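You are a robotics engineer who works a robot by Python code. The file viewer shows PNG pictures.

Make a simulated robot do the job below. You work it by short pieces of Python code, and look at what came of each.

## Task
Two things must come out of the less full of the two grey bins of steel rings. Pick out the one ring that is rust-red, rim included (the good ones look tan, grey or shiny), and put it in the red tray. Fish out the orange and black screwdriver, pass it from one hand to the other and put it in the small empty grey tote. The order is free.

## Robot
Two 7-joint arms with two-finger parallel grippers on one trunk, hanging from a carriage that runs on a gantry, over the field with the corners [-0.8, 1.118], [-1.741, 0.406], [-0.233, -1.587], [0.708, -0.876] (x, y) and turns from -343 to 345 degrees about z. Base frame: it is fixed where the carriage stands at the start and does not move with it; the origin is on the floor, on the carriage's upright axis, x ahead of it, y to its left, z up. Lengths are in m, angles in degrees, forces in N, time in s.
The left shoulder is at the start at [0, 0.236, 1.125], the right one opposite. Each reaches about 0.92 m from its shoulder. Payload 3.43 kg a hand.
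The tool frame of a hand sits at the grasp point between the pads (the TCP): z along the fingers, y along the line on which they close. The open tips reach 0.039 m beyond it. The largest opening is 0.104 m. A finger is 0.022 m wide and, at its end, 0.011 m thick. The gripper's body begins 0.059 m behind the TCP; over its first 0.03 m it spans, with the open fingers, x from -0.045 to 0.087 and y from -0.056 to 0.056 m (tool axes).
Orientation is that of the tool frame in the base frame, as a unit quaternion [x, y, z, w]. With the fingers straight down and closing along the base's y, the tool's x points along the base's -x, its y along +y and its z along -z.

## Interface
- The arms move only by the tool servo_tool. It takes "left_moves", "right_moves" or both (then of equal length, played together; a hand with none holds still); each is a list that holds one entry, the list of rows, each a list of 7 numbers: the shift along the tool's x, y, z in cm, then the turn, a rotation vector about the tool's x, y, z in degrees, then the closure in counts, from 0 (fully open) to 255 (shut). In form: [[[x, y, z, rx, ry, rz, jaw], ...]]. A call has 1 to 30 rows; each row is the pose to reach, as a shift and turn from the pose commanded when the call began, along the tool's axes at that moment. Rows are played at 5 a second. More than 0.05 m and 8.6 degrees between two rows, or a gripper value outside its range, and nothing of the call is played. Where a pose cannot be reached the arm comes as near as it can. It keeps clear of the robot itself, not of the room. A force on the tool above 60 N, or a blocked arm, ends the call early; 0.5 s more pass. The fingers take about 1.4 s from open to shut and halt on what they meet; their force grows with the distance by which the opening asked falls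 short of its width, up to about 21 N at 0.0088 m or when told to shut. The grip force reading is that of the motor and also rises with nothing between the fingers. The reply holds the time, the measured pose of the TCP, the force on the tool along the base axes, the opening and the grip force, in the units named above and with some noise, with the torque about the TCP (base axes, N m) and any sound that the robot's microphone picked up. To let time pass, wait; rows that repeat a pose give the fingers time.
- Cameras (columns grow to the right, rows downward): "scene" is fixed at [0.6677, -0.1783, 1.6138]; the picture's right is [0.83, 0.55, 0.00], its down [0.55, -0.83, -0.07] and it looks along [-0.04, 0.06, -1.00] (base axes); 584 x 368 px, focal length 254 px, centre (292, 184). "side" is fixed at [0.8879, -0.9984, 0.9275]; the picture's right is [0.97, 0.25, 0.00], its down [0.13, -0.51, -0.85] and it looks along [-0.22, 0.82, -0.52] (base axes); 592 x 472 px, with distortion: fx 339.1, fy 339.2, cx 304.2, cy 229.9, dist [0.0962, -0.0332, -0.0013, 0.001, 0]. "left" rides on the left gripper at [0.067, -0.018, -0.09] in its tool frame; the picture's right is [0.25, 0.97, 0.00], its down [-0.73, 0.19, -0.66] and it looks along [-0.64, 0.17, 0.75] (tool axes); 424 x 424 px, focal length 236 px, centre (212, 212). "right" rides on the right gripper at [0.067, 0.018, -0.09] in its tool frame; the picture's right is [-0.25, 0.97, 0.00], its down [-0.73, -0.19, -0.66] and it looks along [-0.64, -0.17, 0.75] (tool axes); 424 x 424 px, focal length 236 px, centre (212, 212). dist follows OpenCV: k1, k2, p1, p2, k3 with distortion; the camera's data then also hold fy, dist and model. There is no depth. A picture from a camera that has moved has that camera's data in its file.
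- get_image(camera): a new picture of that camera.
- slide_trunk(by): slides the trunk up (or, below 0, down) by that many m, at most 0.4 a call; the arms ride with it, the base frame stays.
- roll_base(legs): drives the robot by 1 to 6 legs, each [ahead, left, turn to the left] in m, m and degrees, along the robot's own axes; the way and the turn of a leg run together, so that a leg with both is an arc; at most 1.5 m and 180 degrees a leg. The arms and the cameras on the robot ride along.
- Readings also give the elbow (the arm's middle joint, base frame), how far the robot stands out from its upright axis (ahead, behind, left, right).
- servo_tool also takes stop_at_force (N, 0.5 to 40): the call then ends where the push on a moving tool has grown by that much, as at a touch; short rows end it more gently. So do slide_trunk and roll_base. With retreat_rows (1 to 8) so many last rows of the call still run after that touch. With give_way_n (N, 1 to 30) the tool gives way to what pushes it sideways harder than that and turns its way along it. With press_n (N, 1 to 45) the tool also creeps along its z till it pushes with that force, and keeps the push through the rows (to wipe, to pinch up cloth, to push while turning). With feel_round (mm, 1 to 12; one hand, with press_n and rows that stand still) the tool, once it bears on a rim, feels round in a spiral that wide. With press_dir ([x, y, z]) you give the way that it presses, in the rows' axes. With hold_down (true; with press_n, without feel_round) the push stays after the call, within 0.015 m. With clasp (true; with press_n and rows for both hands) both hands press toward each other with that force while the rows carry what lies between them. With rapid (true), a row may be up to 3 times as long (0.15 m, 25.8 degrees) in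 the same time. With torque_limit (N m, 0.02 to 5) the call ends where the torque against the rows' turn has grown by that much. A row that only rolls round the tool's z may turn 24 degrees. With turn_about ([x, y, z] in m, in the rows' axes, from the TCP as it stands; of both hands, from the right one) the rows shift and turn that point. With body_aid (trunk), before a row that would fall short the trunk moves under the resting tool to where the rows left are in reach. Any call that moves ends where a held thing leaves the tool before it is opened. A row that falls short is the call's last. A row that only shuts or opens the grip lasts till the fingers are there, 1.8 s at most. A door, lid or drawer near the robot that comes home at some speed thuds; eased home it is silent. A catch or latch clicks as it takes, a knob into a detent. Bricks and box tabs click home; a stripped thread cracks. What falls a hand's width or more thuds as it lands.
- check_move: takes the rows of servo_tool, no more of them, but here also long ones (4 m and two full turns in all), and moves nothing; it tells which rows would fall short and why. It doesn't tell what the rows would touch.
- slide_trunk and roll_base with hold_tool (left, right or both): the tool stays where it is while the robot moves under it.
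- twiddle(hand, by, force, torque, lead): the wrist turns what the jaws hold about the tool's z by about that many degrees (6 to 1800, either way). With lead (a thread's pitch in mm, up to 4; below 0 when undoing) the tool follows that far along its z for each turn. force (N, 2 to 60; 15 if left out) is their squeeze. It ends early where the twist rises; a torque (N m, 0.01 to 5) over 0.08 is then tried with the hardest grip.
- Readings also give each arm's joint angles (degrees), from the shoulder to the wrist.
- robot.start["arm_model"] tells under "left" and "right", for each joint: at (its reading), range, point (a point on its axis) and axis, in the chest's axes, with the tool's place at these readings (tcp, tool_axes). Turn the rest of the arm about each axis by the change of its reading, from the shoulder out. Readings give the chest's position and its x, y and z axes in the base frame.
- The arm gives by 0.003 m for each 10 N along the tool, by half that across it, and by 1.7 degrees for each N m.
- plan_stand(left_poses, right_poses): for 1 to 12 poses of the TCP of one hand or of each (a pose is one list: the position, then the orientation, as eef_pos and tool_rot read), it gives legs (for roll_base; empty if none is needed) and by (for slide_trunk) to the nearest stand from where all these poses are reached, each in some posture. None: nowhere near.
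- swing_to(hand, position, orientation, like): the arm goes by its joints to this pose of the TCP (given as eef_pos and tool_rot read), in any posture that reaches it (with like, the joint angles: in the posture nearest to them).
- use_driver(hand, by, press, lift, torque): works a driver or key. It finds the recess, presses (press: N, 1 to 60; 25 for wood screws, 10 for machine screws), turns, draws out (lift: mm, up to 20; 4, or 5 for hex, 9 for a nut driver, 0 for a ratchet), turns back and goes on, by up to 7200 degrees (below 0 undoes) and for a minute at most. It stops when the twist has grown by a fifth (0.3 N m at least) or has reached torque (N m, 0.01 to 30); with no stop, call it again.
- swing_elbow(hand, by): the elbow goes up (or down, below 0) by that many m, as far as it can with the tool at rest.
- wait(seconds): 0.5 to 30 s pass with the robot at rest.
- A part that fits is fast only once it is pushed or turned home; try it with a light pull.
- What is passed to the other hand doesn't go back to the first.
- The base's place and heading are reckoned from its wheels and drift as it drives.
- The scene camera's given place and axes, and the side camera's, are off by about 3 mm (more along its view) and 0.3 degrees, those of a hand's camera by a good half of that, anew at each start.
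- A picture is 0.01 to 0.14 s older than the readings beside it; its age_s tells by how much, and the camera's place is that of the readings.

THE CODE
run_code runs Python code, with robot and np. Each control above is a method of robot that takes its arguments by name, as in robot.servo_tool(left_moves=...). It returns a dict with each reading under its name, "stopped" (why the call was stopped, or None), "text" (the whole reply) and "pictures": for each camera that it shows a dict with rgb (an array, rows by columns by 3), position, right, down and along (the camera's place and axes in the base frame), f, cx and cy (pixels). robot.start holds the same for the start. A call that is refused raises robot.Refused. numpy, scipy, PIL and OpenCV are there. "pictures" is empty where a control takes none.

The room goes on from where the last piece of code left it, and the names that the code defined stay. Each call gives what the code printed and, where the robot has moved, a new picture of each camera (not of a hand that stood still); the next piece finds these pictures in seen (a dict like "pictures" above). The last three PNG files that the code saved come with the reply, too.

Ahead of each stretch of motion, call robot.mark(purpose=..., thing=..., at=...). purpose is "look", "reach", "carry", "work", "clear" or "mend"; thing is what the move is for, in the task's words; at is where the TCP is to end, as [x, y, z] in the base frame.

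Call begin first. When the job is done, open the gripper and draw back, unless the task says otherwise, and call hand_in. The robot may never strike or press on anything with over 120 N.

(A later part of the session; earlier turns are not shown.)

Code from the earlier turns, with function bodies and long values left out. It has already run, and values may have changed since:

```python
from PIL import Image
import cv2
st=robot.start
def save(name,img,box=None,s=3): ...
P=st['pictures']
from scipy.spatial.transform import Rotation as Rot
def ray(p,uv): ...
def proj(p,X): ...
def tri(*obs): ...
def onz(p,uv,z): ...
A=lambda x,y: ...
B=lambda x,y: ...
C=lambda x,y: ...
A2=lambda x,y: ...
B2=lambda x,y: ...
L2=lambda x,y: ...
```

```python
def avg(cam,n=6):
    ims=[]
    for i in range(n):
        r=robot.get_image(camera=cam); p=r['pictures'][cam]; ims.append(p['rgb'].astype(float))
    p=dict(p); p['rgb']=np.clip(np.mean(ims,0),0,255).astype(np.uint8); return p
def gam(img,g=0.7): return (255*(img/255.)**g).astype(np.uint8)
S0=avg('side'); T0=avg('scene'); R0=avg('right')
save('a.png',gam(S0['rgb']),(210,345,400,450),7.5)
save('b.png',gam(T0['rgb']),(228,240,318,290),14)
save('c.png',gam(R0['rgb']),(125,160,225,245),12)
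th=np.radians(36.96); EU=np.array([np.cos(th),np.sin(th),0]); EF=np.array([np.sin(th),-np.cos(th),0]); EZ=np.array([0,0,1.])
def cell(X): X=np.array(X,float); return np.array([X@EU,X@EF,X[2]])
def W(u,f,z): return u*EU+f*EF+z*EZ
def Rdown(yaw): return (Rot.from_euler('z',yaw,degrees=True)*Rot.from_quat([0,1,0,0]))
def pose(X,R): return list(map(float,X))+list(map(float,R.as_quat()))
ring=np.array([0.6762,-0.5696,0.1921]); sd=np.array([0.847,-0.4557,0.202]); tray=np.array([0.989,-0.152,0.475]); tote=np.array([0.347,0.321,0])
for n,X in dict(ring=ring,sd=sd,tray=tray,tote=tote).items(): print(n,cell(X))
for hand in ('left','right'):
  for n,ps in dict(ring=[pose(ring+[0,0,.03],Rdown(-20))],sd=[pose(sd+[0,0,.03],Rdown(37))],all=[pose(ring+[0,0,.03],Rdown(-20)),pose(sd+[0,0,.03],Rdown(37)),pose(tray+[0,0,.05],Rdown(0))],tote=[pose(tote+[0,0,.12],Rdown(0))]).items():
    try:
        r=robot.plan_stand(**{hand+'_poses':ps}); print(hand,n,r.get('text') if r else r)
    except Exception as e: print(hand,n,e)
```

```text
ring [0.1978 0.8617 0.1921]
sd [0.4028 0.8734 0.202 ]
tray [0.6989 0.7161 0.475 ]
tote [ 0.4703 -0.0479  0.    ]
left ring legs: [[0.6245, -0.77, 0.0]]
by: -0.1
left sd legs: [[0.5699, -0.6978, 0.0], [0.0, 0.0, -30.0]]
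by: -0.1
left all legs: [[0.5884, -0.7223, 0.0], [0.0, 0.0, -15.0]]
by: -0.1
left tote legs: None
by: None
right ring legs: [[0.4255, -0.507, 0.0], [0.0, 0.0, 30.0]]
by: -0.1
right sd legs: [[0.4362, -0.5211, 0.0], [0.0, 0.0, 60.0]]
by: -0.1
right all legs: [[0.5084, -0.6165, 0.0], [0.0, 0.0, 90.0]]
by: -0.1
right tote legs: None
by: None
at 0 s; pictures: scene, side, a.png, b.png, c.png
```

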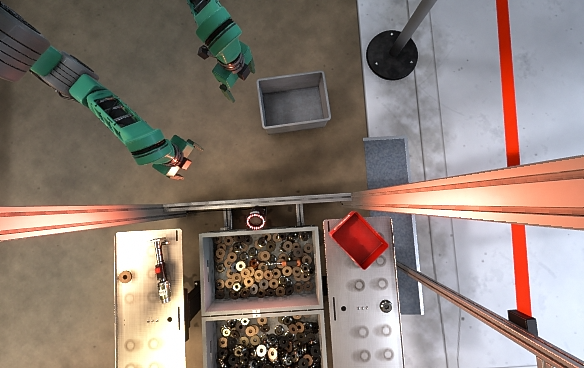

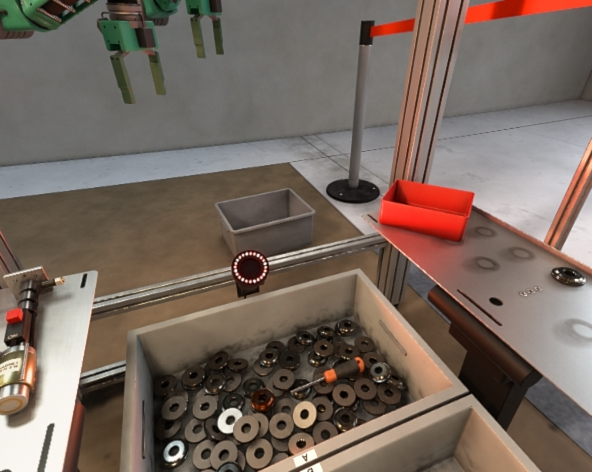

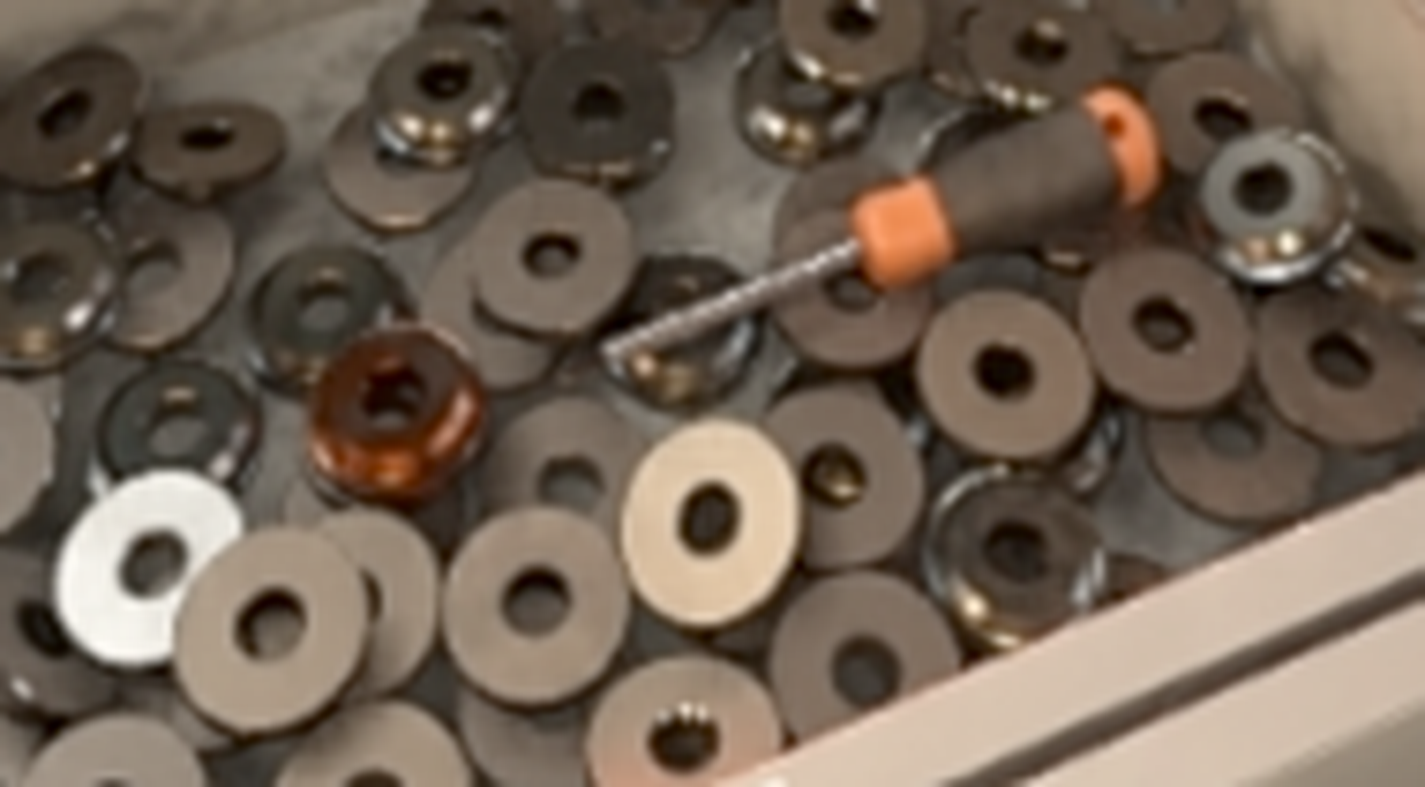

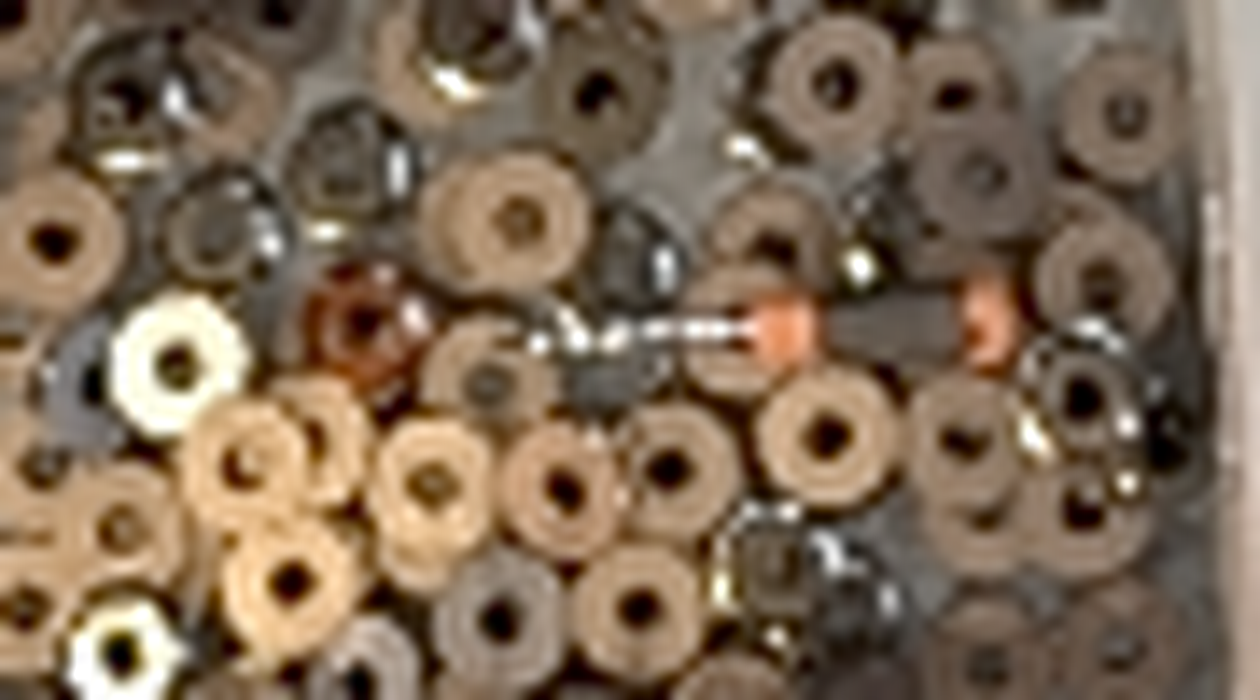

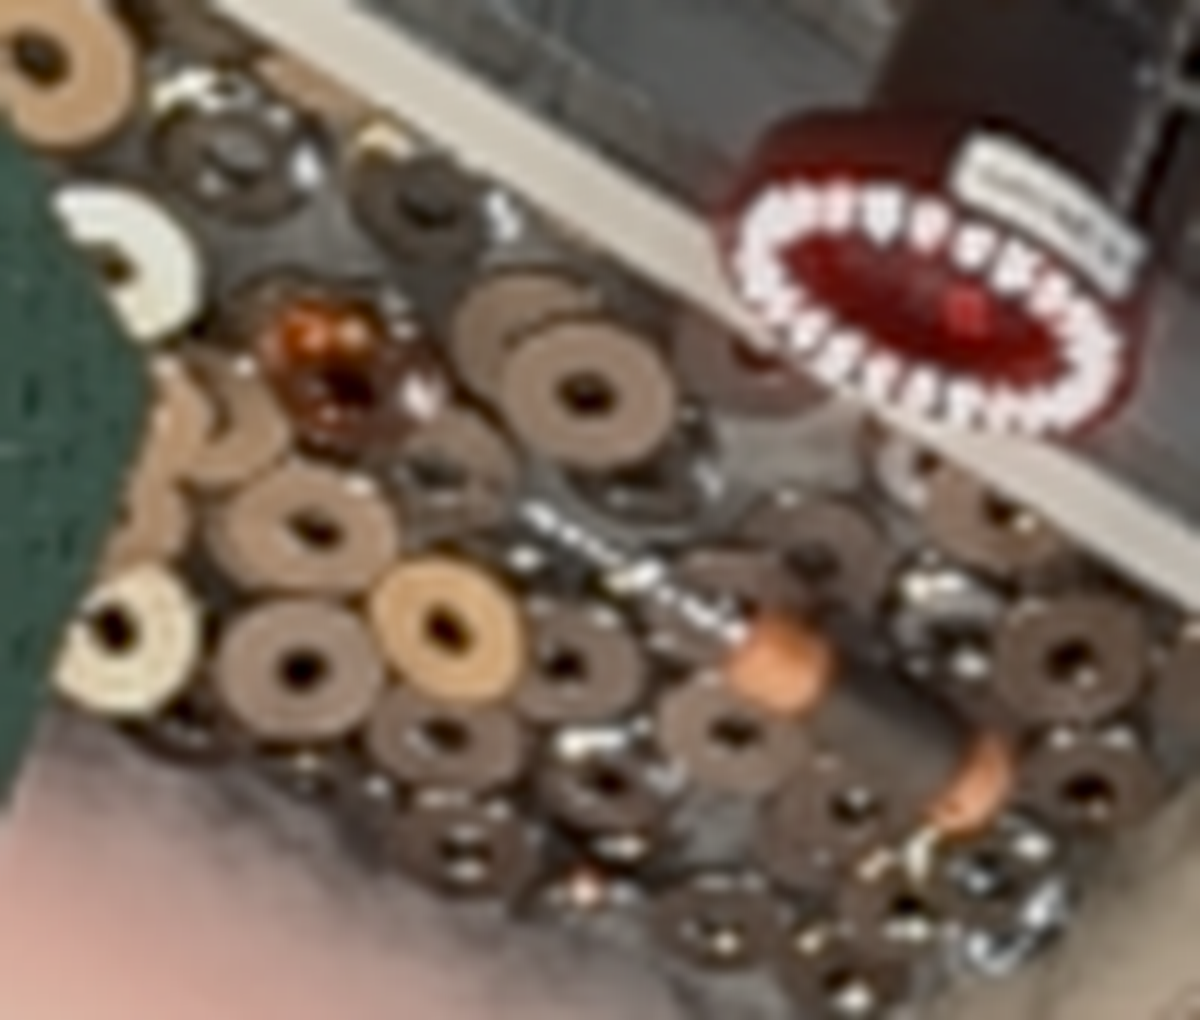

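```python
from scipy.optimize import least_squares
from scipy.spatial.transform import Slerp
AM=robot.start['arm_model']
def fk(hand,q,pts=False):
    m=AM[hand];R=np.eye(3);t=np.zeros(3);Ps=[]
    for i in range(7):
        a=np.array(m['axis'][i]);a=a/np.linalg.norm(a);p=np.array(m['point'][i])
        Ps.append(R@p+t)
        Ri=Rot.from_rotvec(a*np.radians(q[i]-m['at'][i])).as_matrix()
        t=t+R@(p-Ri@p);R=R@Ri
    X=R@np.array(m['tcp'])+t;Rt=R@np.array(m['tool_axes']).T
    return (X,Rt,np.array(Ps)) if pts else (X,Rt)
def ik(hand,X,R,q0=None,w=1e-5):
    m=AM[hand];rg=np.array(m['range']);q0=np.clip(np.array(m['at'] if q0 is None else q0,float),rg[:,0]+1.1,rg[:,1]-1.1)
    def f(q):
        x,r=fk(hand,q);return np.r_[x-X,0.3*Rot.from_matrix(r@R.as_matrix().T).as_rotvec(),w*(q-q0)]
    s=least_squares(f,q0,bounds=(rg[:,0]+1,rg[:,1]-1));return s.x,np.linalg.norm(s.fun[:6])
def tochest(X,R,stand,zc=0.9875):
    c=W(stand[0],stand[1],zc);Rh=Rot.from_euler('z',stand[2],degrees=True)
    return Rh.inv().apply(X-c),Rh.inv()*R
# max wrist reach
for q3 in (-25,-10,0,10):
  for q4 in (3,10,20,30):
    q=list(AM['right']['at']);q[2]=q3;q[3]=q4;x,r,ps=fk('right',q,True);print(q3,q4,round(np.linalg.norm(ps[5]-ps[1]),4),end=' | ')
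  print()
for stand in [(0.03,0.35,67),(0.03,0.40,60),(0.03,0.45,60),(0.03,0.5,55),(0.03,0.6,50)]:
    print(stand)
    for n,X,yaw in [('ring',ring+[0,0,.025],37),('sd',sd+[0.008,0.006,.028],37),('tray',tray+[0.02,-0.02,.04],0),('trayup',tray+[0.02,-0.02,.16],0)]:
        x,r=tochest(X,Rdown(yaw),stand);q,e=ik('right',x,r);_,_,ps=fk('right',q,True)
        print('  ',n,x,q.round(0),round(e,4),round(np.linalg.norm(ps[5]-ps[1]),3))
```

```text
-25 3 0.692 | -25 10 0.6988 | -25 20 0.7039 | -25 30 0.7037 | 
-10 3 0.7007 | -10 10 0.7047 | -10 20 0.7059 | -10 30 0.7018 | 
0 3 0.7018 | 0 10 0.7039 | 0 20 0.7025 | 0 30 0.6958 | 
10 3 0.6991 | 10 10 0.6994 | 10 20 0.6954 | 10 30 0.6861 | 
(0.03, 0.35, 67)
   ring [-0.1109 -0.527  -0.7704] [106. -15.  26.  44.  14. -64. -57.] 0.0214 0.637
   sd [ 0.0694 -0.6447 -0.7575] [ 80.  12.  11.  31.  17. -64. -33.] 0.0 0.683
   tray [ 0.3852 -0.678  -0.4725] [  49.   21.   32.   37.   35. -109.   53.] 0.0 0.641
   trayup [ 0.3852 -0.678  -0.3525] [  49.   18.   46.   40.   47. -131.   66.] 0.0 0.602
(0.03, 0.4, 60)
   ring [-0.0262 -0.4906 -0.7704] [ 96. -27.  30.  51.  17. -63. -56.] 0.0 0.612
   sd [ 0.167  -0.5855 -0.7575] [ 64.   2.  18.  36.  18. -66. -24.] 0.0 0.667
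   tray [ 0.4845 -0.58   -0.4725] [  35.   24.   30.   35.   35. -108.   59.] 0.0 0.648
   trayup [ 0.4845 -0.58   -0.3525] [  35.   21.   44.   38.   47. -129.   71.] 0.0 0.61
(0.03, 0.45, 60)
   ring [-0.0067 -0.4446 -0.7704] [ 92. -35.  32.  56.  16. -61. -52.] 0.0 0.594
   sd [ 0.1866 -0.5395 -0.7575] [ 58.  -7.  23.  41.  18. -67. -17.] 0.0 0.649
   tray [ 0.5041 -0.534  -0.4725] [  31.   21.   32.   36.   35. -109.   64.] 0.0 0.64
   trayup [ 0.5041 -0.534  -0.3525] [  31.   18.   47.   39.   47. -130.   77.] 0.0 0.602
(0.03, 0.5, 55)
   ring [ 0.0476 -0.3959 -0.7704] [ 73. -42.  33.  59.  16. -58. -40.] 0.0 0.58
   sd [ 0.2484 -0.4736 -0.7575] [ 44. -10.  25.  42.  18. -67.  -8.] 0.0 0.643
   tray [ 0.5642 -0.4405 -0.4725] [  20.   26.   28.   34.   34. -107.   69.] 0.0 0.653
   trayup [ 0.5642 -0.4405 -0.3525] [  20.   22.   43.   37.   46. -128.   81.] 0.0 0.616
(0.03, 0.6, 50)
   ring [ 0.1045 -0.2928 -0.7704] [ 29. -50.  35.  62.  14. -54.  -1.] 0.0 0.568
   sd [ 0.3112 -0.3527 -0.7575] [ 21. -13.  27.  43.  18. -67.  11.] 0.0 0.637
   tray [ 0.623  -0.2922 -0.4725] [   5.   38.   19.   29.   32. -102.   77.] 0.0 0.677
   trayup [ 0.623  -0.2922 -0.3525] [   5.   32.   36.   33.   43. -124.   88.] 0.0 0.641
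at 0 s; pictures: none, as the robot has not moved
```

```python
def vline(p,uv):
    o,d=ray(p,uv); return cell(o)[:2],cell(d)[:2]/np.linalg.norm(cell(d)[:2])
def isect(a,b):
    t=np.linalg.solve(np.c_[a[1],-b[1]],b[0]-a[0]); return a[0]+t[0]*a[1]
sc=[vline(T0,(1517/2.6,405/2.6)),vline(T0,(1517/2.6,597/2.6))]
si=[vline(S0,(1043/2.5,1)),vline(S0,(1172/2.5,1))]
for a in sc:
    print([isect(a,b) for b in si], 'f at u=.733', a[0][1]+a[1][1]/a[1][0]*(0.733-a[0][0]))
for y in (537,627):
    a=vline(T0,(0.5,y/2.6)); print('left post f', a[0][1]+a[1][1]/a[1][0]*(-0.227-a[0][0]))
print('left beam end',cell(tri((T0,(427/2.6,541/2.6)),(R0,(60/2.5,20/2.5)))[0]))
for f in (0.5,0.6,0.7,0.75,0.8,0.85,0.9,1.0):
    r=robot.plan_stand(right_poses=[pose(W(0.25,f,0.25),Rdown(60))])
    L=r.get('legs')
    print(f,L,r.get('by'),cell([L[0][0],L[0][1],0]) if L else None)
```

```text
[array([0.7297, 0.514 ]), array([0.8992, 0.4973])] f at u=.733 0.5136762693777822
[array([0.6776, 0.5826]), array([0.8005, 0.6015])] f at u=.733 0.5911492260594775
left post f 0.5135166388633207
left post f 0.5904973970513651
left beam end [-0.1964  0.5333  0.3676]
0.5 [[0.1554, -0.1498, 0.0], [0.0, 0.0, 60.0]] -0.1 [0.0341 0.2131 0.    ]
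0.6 [[0.2109, -0.2233, 0.0], [0.0, 0.0, 60.0]] -0.1 [0.0343 0.3052 0.    ]
0.7 [[0.2636, -0.293, 0.0], [0.0, 0.0, 60.0]] -0.1 [0.0345 0.3926 0.    ]
0.75 [[0.2636, -0.293, 0.0], [0.0, 0.0, 60.0]] -0.1 [0.0345 0.3926 0.    ]
0.8 [[0.2636, -0.293, 0.0], [0.0, 0.0, 60.0]] -0.1 [0.0345 0.3926 0.    ]
0.85 [[0.4362, -0.5211, 0.0], [0.0, 0.0, 60.0]] -0.1 [0.0352 0.6787 0.    ]
0.9 [[0.4362, -0.5211, 0.0], [0.0, 0.0, 60.0]] -0.1 [0.0352 0.6787 0.    ]
1.0 [[0.4616, -0.5547, 0.0], [0.0, 0.0, 60.0]] -0.1 [0.0353 0.7208 0.    ]
at 0 s; pictures: scene, side
```

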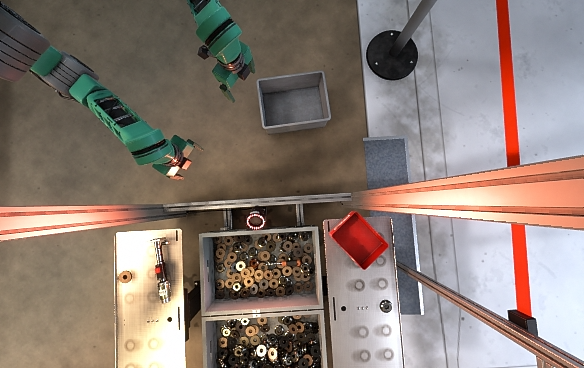

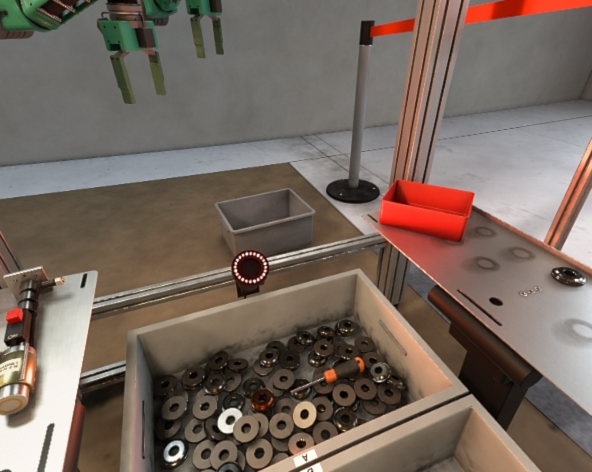

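```python
from scipy.interpolate import CubicSpline, PchipInterpolator
last=dict(robot.start)
def cur(hand): return np.array(last[hand+'_eef_pos'],float),Rot.from_quat(last[hand+'_tool_rot'])
def row(X0,R0,X,R,jaw): return [float(v) for v in np.r_[100*R0.inv().apply(X-X0),np.degrees((R0.inv()*R).as_rotvec()),np.clip(jaw,0,255)]]
def jaw_for(w): return float(np.clip(255*(1-w/0.104),0,255))
def path(wps,step=0.04,ang=7.0,n=None,rad=0.06,ease=0.25):
    # wps: [(X,R,jaw)], rounded corners, eased ends -> list of (X,R,jaw)
    Xs=np.array([w[0] for w in wps],float);Rs=Rot.concatenate([w[1] for w in wps]);J=np.array([w[2] for w in wps],float)
    m=len(wps);s=np.linspace(0,m-1,(m-1)*200+1)
    X=np.array([np.interp(s,range(m),Xs[:,k]) for k in range(3)]).T
    L=np.linalg.norm(np.diff(Xs,axis=0),axis=1)
    for i in range(1,m-1):
        a=min(rad/max(L[i-1],1e-6),.5);b=min(rad/max(L[i],1e-6),.5)
        k=(s>=i-a)&(s<=i+b);t=np.where(s[k]<i,.5*(s[k]-(i-a))/a,.5+.5*(s[k]-i)/b)[:,None]
        p0=Xs[i]+a*(Xs[i-1]-Xs[i]);p2=Xs[i]+b*(Xs[i+1]-Xs[i])
        X[k]=(1-t)**2*p0+2*t*(1-t)*Xs[i]+t**2*p2
    sl=Slerp(range(m),Rs);R=sl(s)
    c=np.r_[0,np.cumsum(np.maximum(np.linalg.norm(np.diff(X,axis=0),axis=1)/step,np.degrees((R[:-1].inv()*R[1:]).magnitude())/ang)+1e-9)]
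    if n is None: n=max(2,int(np.ceil(c[-1]/(1-ease))))
    tt=np.linspace(0,1,2001);v=np.minimum(1,np.minimum(tt,1-tt)/ease+1e-9);u=np.cumsum(v);u=(u-u[0])/(u[-1]-u[0])
    si=np.interp(np.interp(np.arange(1,n+1)/n,tt,u)*c[-1],c,s)
    return [(np.array([np.interp(x,s,X[:,k]) for k in range(3)]),sl(min(x,m-1)),np.interp(x,range(m),J)) for x in si]
def rows_of(hand,ps):
    X0,R0=cur(hand);return [row(X0,R0,*p) for p in ps]
def show(r,hands=('left','right')):
    global last
    last=r
    print('t',r['time'],'stopped:',r['stopped'],'base',r.get('robot x, y, heading'),'trunk',r.get('trunk travel left (down, up)'))
    for h in hands:
        print(h,r[h+'_eef_pos'],'cell',cell(r[h+'_eef_pos']),'rot',r[h+'_tool_rot'],'F',r[h+'_contact_force'],'w',r[h+'_grip_width'],'gf',r[h+'_gripper_force'],'q',r[h+'_joint angles'])
    for l in r['text'].split('\n'):
        if not any(l.startswith(k) for k in ('left_','right_','time','trunk travel','robot x','stands out','chest')): print('  >',l)
for stand in [(0.03,0.38,60),(0.03,0.38,55)]:
    seq=[(ring+[0,0,.16],100),(ring+[0,0,.02],100),(ring+[0,0,.25],100),(W(.5,.8,.62),85),(W(.7,.735,.63),78),(W(.7,.735,.515),78),(W(.7,.735,.63),78),(W(.45,.85,.55),45),(sd+[.008,.006,.15],37),(sd+[.008,.006,.025],37),(sd+[.008,.006,.25],37)]
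    ps=[]
    for X,yaw in seq:
        x,r=tochest(X,Rdown(yaw),stand);ps.append((x+[0,0,1.1255],r,0))
        q,e=ik('right',x,r);print(q.round(0),round(e,4))
    print(robot.check_move(right_moves=[rows_of('right',ps)])['text'])
```

```text
[  97.  -43.   42.   75.   26.  -88. -111.] 0.0
[  97.  -21.   26.   49.   17.  -63. -120.] 0.0
[  97.  -51.   48.   89.   32. -104. -105.] 0.0
[  51.  -23.   59.   75.   58. -145.  -18.] 0.0
[  36.   22.   38.   44.   48. -131.   -7.] 0.0
[  36.   25.   27.   38.   35. -109.  -19.] 0.0
[  36.   22.   38.   44.   48. -131.   -7.] 0.0
[  61.  -28.   59.   71.   45. -127.   -0.] 0.0
[ 67. -18.  39.  54.  27. -90. -17.] 0.0
[ 67.   8.  14.  33.  17. -64. -26.] 0.0
[  67.  -27.   51.   66.   35. -108.   -9.] 0.0
every row is in reach
[  88.  -44.   43.   74.   26.  -88. -107.] 0.0
[  88.  -21.   26.   49.   17.  -63. -116.] 0.0
[  88.  -51.   48.   89.   32. -103. -100.] 0.0
[  44.  -19.   59.   72.   58. -145.  -17.] 0.0
[  30.   28.   34.   41.   46. -128.   -7.] 0.0
[  30.   31.   22.   34.   34. -106.  -20.] 0.0
[  30.   28.   34.   41.   46. -128.   -7.] 0.0
[  53.  -26.   58.   69.   45. -127.    2.] 0.0
[ 59. -15.  38.  52.  27. -90. -14.] 0.0
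[ 59.  11.  11.  31.  17. -63. -24.] 0.0
[  59.  -25.   50.   64.   35. -108.   -6.] 0.0
every row is in reach
at 0 s; pictures: scene, side
```

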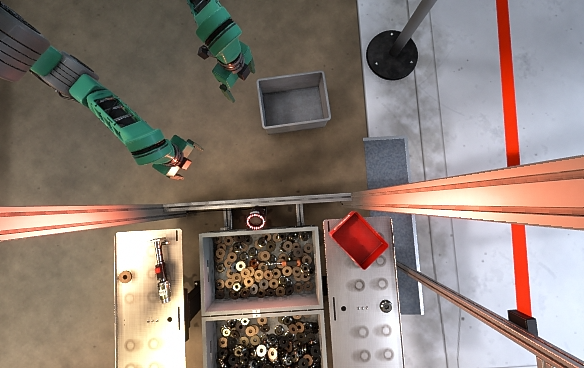

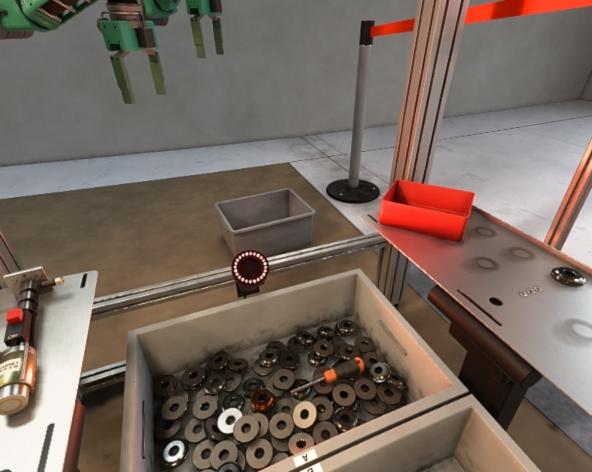

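```python
def leg_to(u,f,h):
    x,y,h0=last['robot x, y, heading'];d=W(u,f,0)[:2]-[x,y];a=np.radians(h0)
    d=np.array([[np.cos(a),np.sin(a)],[-np.sin(a),np.cos(a)]])@d;t=np.radians(h-h0)
    if abs(t)>1e-4: d=np.linalg.solve(np.array([[np.sin(t),-(1-np.cos(t))],[1-np.cos(t),np.sin(t)]])/t,d)
    return [float(d[0]),float(d[1]),float(h-h0)]
robot.mark(purpose='reach',thing='rust-red ring',at=[float(v) for v in ring+[0,0,.025]])
show(robot.roll_base(legs=[leg_to(0.012,0.16,58)]))
c=cell(list(last['robot x, y, heading'][:2])+[0]);print(c)
if abs(c[0]-0.012)<0.025 and abs(c[1]-0.16)<0.03:
    show(robot.roll_base(legs=[leg_to(0.025,0.38,58)]))
    print(cell(list(last['robot x, y, heading'][:2])+[0]))
    if not last['stopped']: show(robot.slide_trunk(by=-0.135))
```

```text
t 3.1 stopped: None base [0.1041, -0.1175, 58.0] trunk [-0.138, 0.502]
left [0.2418, 0.1797, 0.8605] cell [0.3013 0.0018 0.8605] rot [-0.485, 0.875, -0.001, -0.001] F [0.4, 0.6, 0.5] w 0.1041 gf 0.0 q [-30.7, -46.5, 95.1, 68.8, 71.9, -161.4, 102.6]
right [0.4889, 0.0042, 0.7956] cell [0.3932 0.2906 0.7956] rot [-0.485, 0.875, 0.0, 0.0] F [1.1, 0.1, 0.7] w 0.104 gf 0.0 q [4.4, -62.5, 81.3, 92.2, 57.2, -144.2, 52.8]
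[0.0125 0.1565 0.    ]
t 5.1 stopped: None base [0.2509, -0.2918, 57.7] trunk [-0.138, 0.502]
left [0.3867, 0.0076, 0.8612] cell [0.3136 0.2264 0.8612] rot [-0.483, 0.876, 0.0, 0.0] F [0.2, -0.4, -0.1] w 0.1041 gf 0.0 q [-30.7, -46.5, 95.1, 68.8, 71.9, -161.4, 102.6]
right [0.6323, -0.17, 0.7953] cell [0.403  0.516  0.7953] rot [-0.484, 0.875, -0.001, 0.0] F [-0.9, -0.3, 1.2] w 0.104 gf 0.2 q [4.4, -62.5, 81.3, 92.2, 57.2, -144.2, 52.8]
[0.025 0.384 0.   ]
t 7.3 stopped: None base [0.2512, -0.2922, 57.8] trunk [-0.003, 0.637]
left [0.3862, 0.0074, 0.7262] cell [0.313  0.2263 0.7262] rot [-0.483, 0.875, 0.0, 0.0] F [0.1, -0.4, 0.3] w 0.1041 gf 0.0 q [-30.7, -45.9, 93.8, 69.6, 72.3, -161.9, 103.0]
right [0.632, -0.1698, 0.6606] cell [0.4029 0.5157 0.6606] rot [-0.484, 0.875, -0.001, 0.0] F [-0.1, 0.3, -0.4] w 0.104 gf 0.0 q [4.4, -61.6, 80.0, 92.8, 57.4, -144.5, 53.0]
at 7 s; pictures: scene, right, left, side
```

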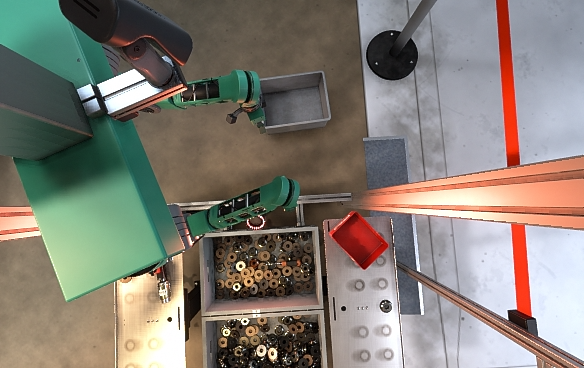

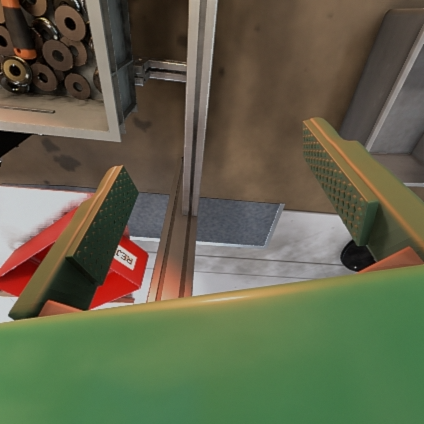

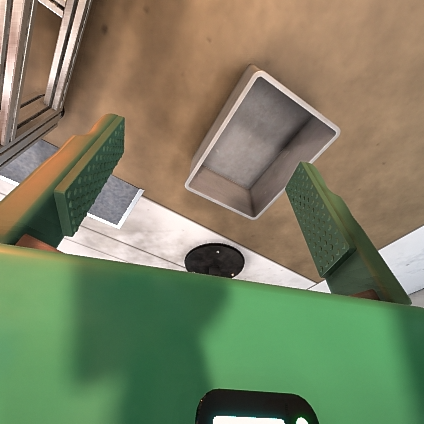

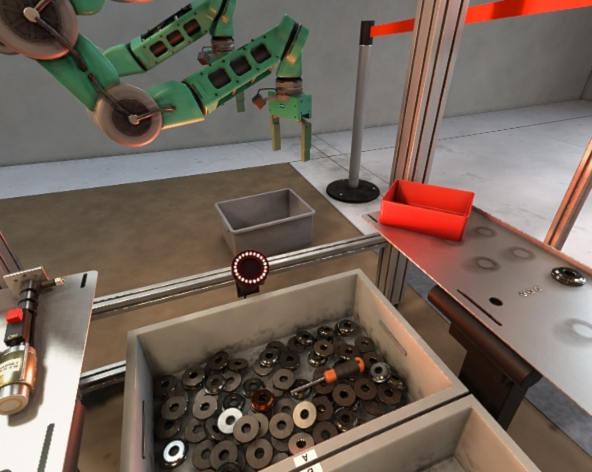

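```python
X0,R0_=cur('right')
pre=ring+[0,0,0.105]
ps=path([(X0,R0_,0),(W(0.215,0.85,0.47),Rdown(97),jaw_for(0.074)),(pre,Rdown(100),jaw_for(0.074))],rad=0.12)
rows=rows_of('right',ps);print(len(rows))
ck=robot.check_move(right_moves=[rows])['text'];print(ck)
if 'every row' in ck:
    show(robot.servo_tool(right_moves=[rows]),['right'])
    R1=avg('right',4);S1=avg('side',3)
    save('a.png',gam(R1['rgb'],.8),(0,0,424,320),3.3)
    print(proj(R1,ring))
```

```text
20
every row is in reach
t 11.7 stopped: None base [0.2512, -0.2922, 57.8] trunk [-0.003, 0.637]
right [0.6746, -0.5683, 0.2954] cell [0.1973 0.8597 0.2954] rot [0.765, -0.644, 0.0, -0.001] F [0.0, 0.7, -0.4] w 0.0741 gf 0.0 q [91.5, -23.8, 9.2, 85.3, 24.4, -83.9, -109.3]
  > right joints allow a turn about the tool's z of: [280.0, -60.0]
[210.6572 117.8291]
at 12 s; pictures: scene, right, side, a.png
```

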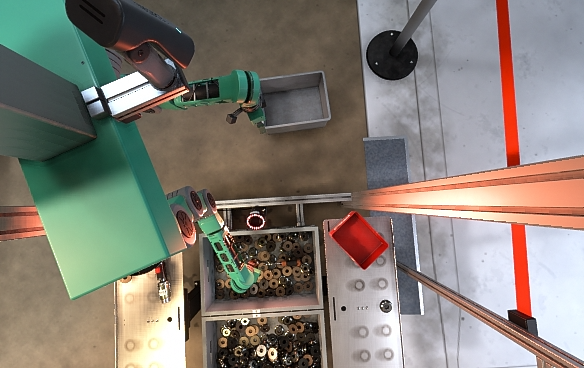

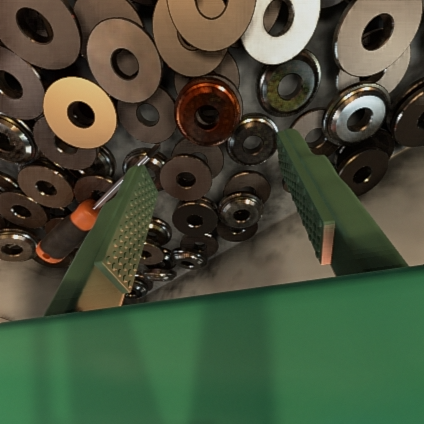

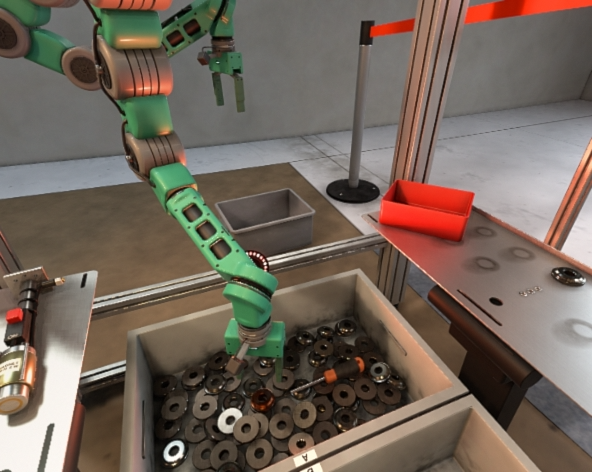

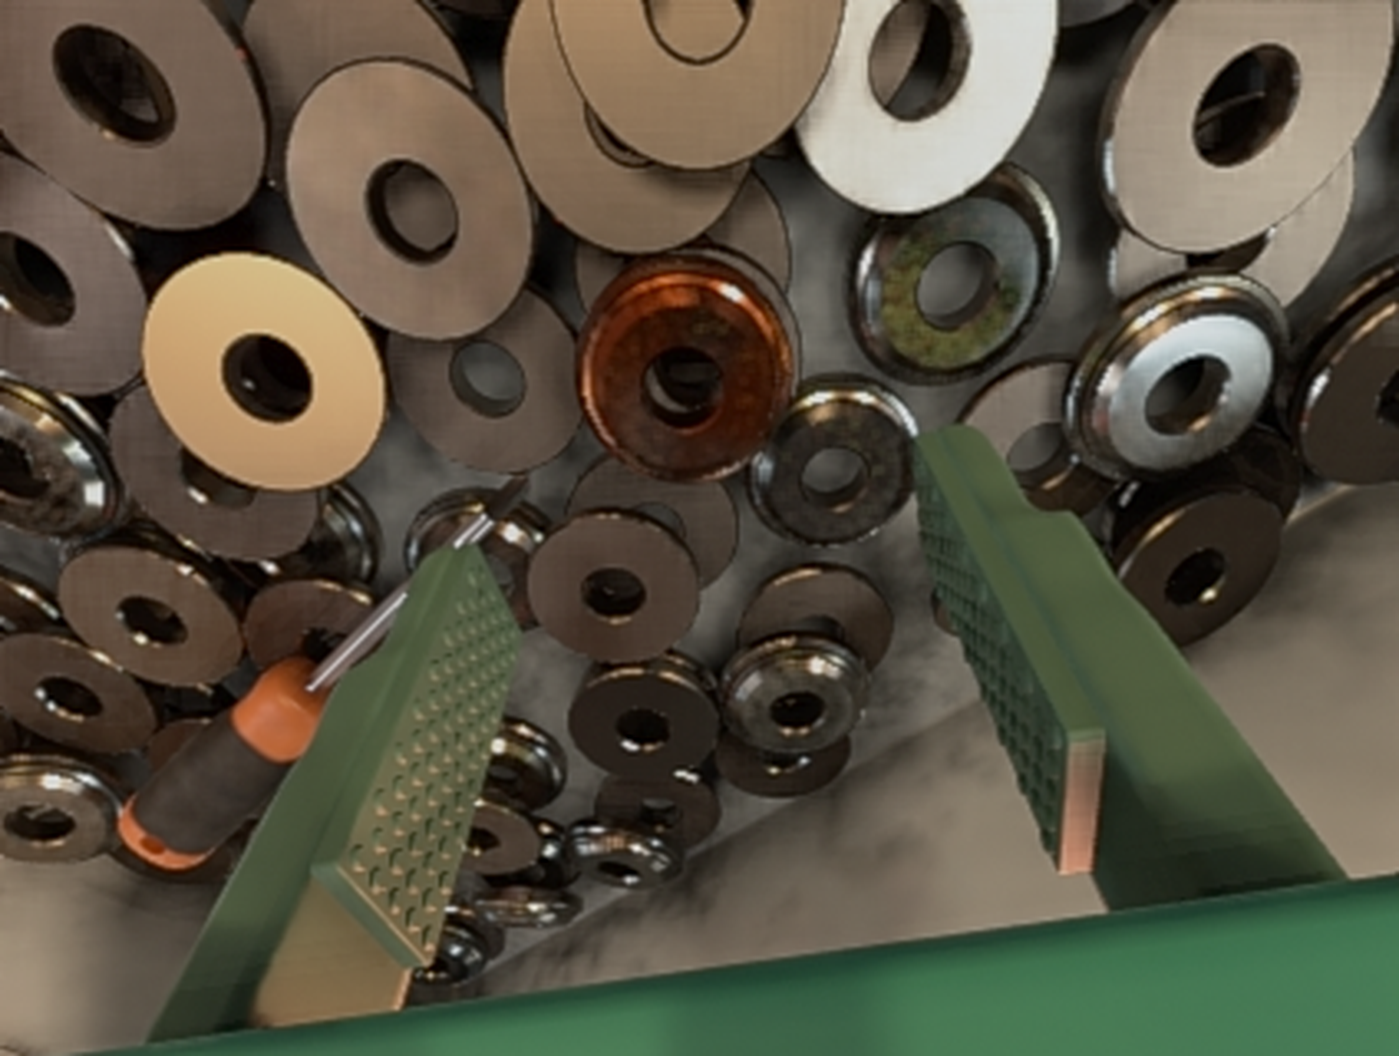

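```python
Xc,Rc=cur('right')
def ontool_y(p,uv,y,X,R):
    o,d=ray(p,uv);o=R.inv().apply(o-X);d=R.inv().apply(d);return o+d*(y-o[1])/d[1]
for uv,y in [((918,437),.037),((921,523),.037),((478,547),-.037),((521,633),-.037),((1067,735),.037),((1061,873),.037),((430,965),-.037),((338,868),-.037)]:
    print(ontool_y(R1,np.array(uv)/3.3,y,Xc,Rc))
print('tips in side',[proj(S1,Xc+Rc.apply([x,y,.045])) for y in(-.037,.037) for x in (-.011,.011)])
save('a.png',gam(R1['rgb'],.7),(150,50,280,170),10)
save('b.png',gam(S1['rgb'],.7),(220,340,320,440),12)
H=lambda x,y:(R1,(x/3.3,y/3.3)); Sd=lambda x,y:(S0,(210+x/7.5,345+y/7.5)); Td=lambda x,y:(T0,(228+x/14,240+y/14))
for n,h,s,t in [('red',(684,386),(392,398),(365,322)),('yellow',(267,377),(708,516),(565,488)),('tan',(412,211),(536,600),(432,484)),('low',(487,376),(572,482),(490,383)),('top',(613,591),(551,255),(520,222)),('white',(918,57),(155,566),(178,368)),('dome',(835,475),(322,302),(348,160)),('dome2',(954,285),(182,420),(222,232)),('tan2',(150,620),(1003,370),(828,436)),('shiny',(1185,394),(42,272),(125,98))]:
    a=tri(H(*h),Sd(*s));b=tri(Sd(*s),Td(*t));c=tri(H(*h),Td(*t))
    print(n,a,b,c[0])
```

```text
[0.0125 0.037  0.0253]
[-0.0044  0.037   0.0287]
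[ 0.0109 -0.037   0.0274]
[-0.0077 -0.037   0.0271]
[ 0.0106  0.037  -0.0385]
[-0.0096  0.037  -0.0395]
[-0.0088 -0.037  -0.0399]
[ 0.0116 -0.037  -0.0402]
tips in side [array([277.6663, 378.0552]), array([276.0732, 387.3912]), array([244.6697, 375.7159]), array([242.1973, 384.9357])]
red (array([ 0.6785, -0.5735,  0.2009]), array([0., 0.])) (array([ 0.6765, -0.5686,  0.1927]), array([0.0004, 0.0004])) [ 0.6779 -0.5695  0.1893]
yellow (array([ 0.7778, -0.5813,  0.1958]), array([0.0008, 0.0008])) (array([ 0.7775, -0.5782,  0.1919]), array([0.0001, 0.0001])) [ 0.7789 -0.5797  0.1907]
tan (array([ 0.7352, -0.6108,  0.1868]), array([0.0004, 0.0004])) (array([ 0.7342, -0.6083,  0.1825]), array([0.0003, 0.0003])) [ 0.7352 -0.6096  0.1817]
low (array([ 0.7322, -0.57  ,  0.1741]), array([0.0012, 0.0012])) (array([ 0.7318, -0.5668,  0.1706]), array([0.0001, 0.0001])) [ 0.7328 -0.5684  0.1663]
top (array([ 0.7066, -0.5084,  0.186 ]), array([0.0008, 0.0008])) (array([ 0.706 , -0.5054,  0.183 ]), array([0.0002, 0.0002])) [ 0.7069 -0.506   0.1809]
white (array([ 0.6269, -0.6283,  0.1867]), array([0.0002, 0.0002])) (array([ 0.6254, -0.6265,  0.183 ]), array([0.0001, 0.0001])) [ 0.6254 -0.6279  0.1785]
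dome (array([ 0.6404, -0.5396,  0.1834]), array([0.0005, 0.0005])) (array([ 0.6351, -0.5275,  0.1648]), array([0.0007, 0.0007])) [ 0.6361 -0.5285  0.1592]
dome2 (array([ 0.6142, -0.5856,  0.1839]), array([0.0003, 0.0003])) (array([ 0.6095, -0.5774,  0.1694]), array([0.0003, 0.0003])) [ 0.6087 -0.5797  0.162 ]
tan2 (array([ 0.853 , -0.5096,  0.1861]), array([0.001, 0.001])) (array([ 0.853 , -0.5069,  0.1839]), array([0.0001, 0.0001])) [ 0.8542 -0.508   0.1828]
shiny (array([ 0.5552, -0.5577,  0.1925]), array([0.0013, 0.0013])) (array([ 0.5494, -0.5513,  0.1834]), array([0.0005, 0.0005])) [ 0.5485 -0.5529  0.1786]
at 12 s; pictures: a.png, b.png
```

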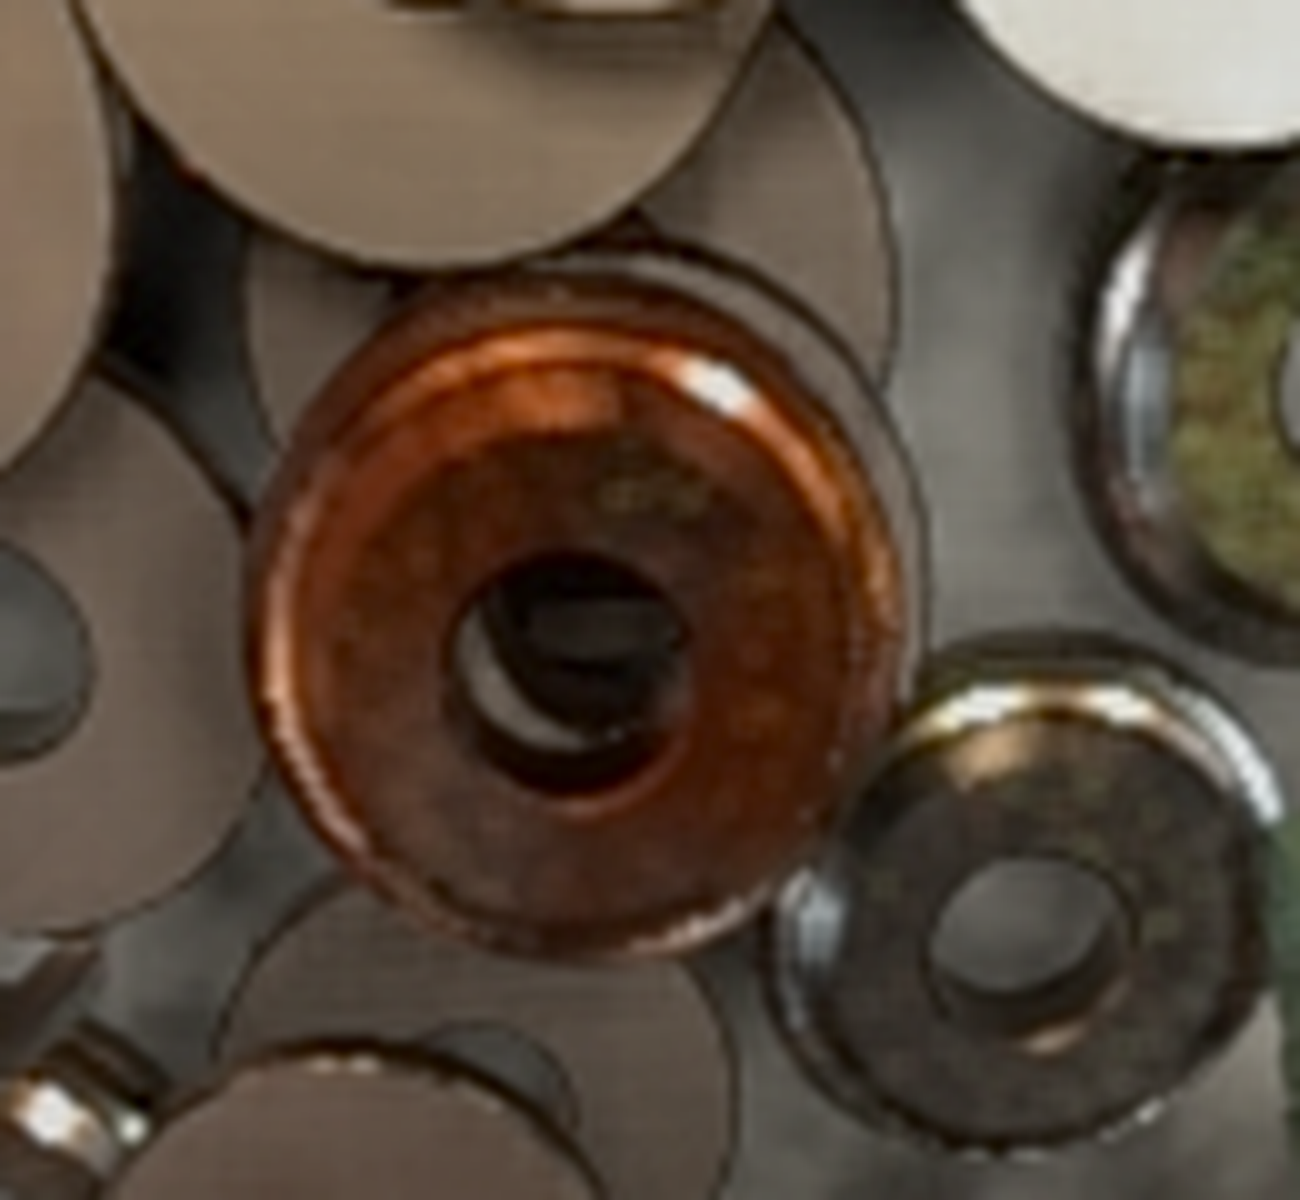

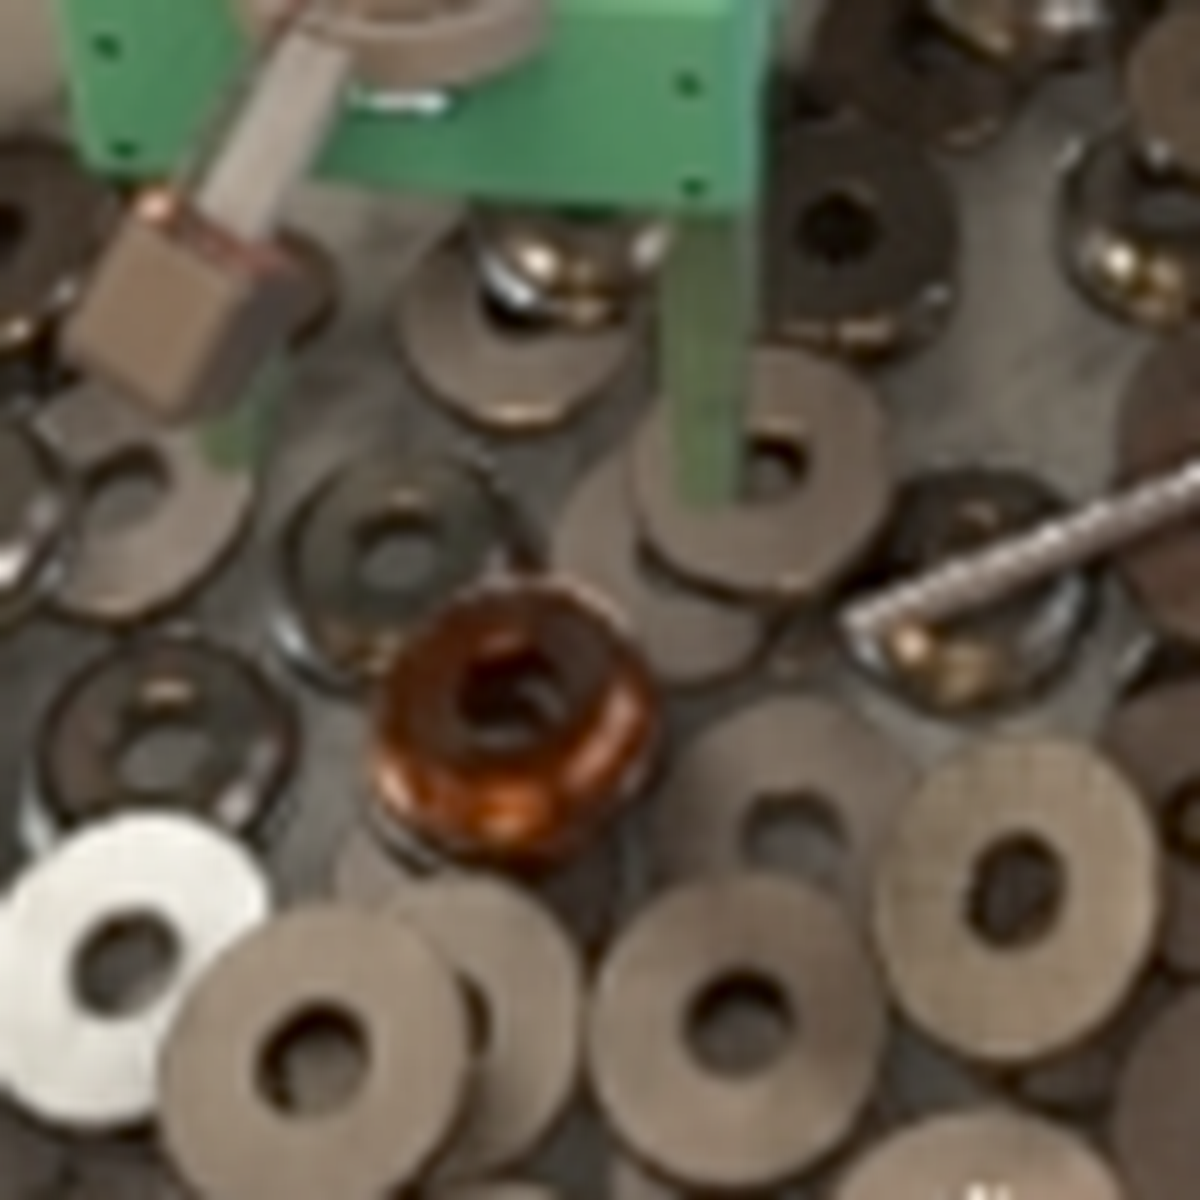

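```python
Xs,Rs_=np.array(st['right_eef_pos']),Rot.from_quat(st['right_tool_rot'])
save('a.png',gam(R0['rgb'],.7),(280,100,424,280),7)
save('b.png',gam(R1['rgb'],.7),(255,110,399,290),7)
save('c.png',gam(R1['rgb'],.7),(60,150,204,330),7)
for p,X,R,w in ((R0,Xs,Rs_,.052),(R1,Xc,Rc,.037)):
  for s in (1,-1):
    for z in (-.039,.027,.039):
        print(w,s,z,[proj(p,X+R.apply([x,s*w,z])) for x in (.011,-.011)])
```

```text
0.052 1 -0.039 [array([377.9265, 217.0449]), array([365.6764, 262.7444])]
0.052 1 0.027 [array([307.329 , 127.7391]), array([307.253 , 165.5829])]
0.052 1 0.039 [array([300.482 , 119.0776]), array([301.093 , 155.3385])]
0.052 -1 -0.039 [array([ 63.9232, 271.6848]), array([ 98.2723, 301.6033])]
0.052 -1 0.027 [array([118.7473, 173.6751]), array([136.4146, 202.7711])]
0.052 -1 0.039 [array([124.6273, 163.1634]), array([140.7575, 191.518 ])]
0.037 1 -0.039 [array([323.9679, 222.9354]), array([320.8706, 265.6724])]
0.037 1 0.027 [array([277.6593, 133.8076]), array([280.5144, 170.0092])]
0.037 1 0.039 [array([273.0557, 124.9473]), array([276.179 , 159.7323])]
0.037 -1 -0.039 [array([104.49 , 261.252]), array([133.3947, 293.1179])]
0.037 -1 0.027 [array([144.6205, 165.9293]), array([159.9087, 196.0747])]
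0.037 -1 0.039 [array([148.8932, 155.7802]), array([162.9109, 185.0865])]
at 12 s; pictures: a.png, b.png, c.png
```

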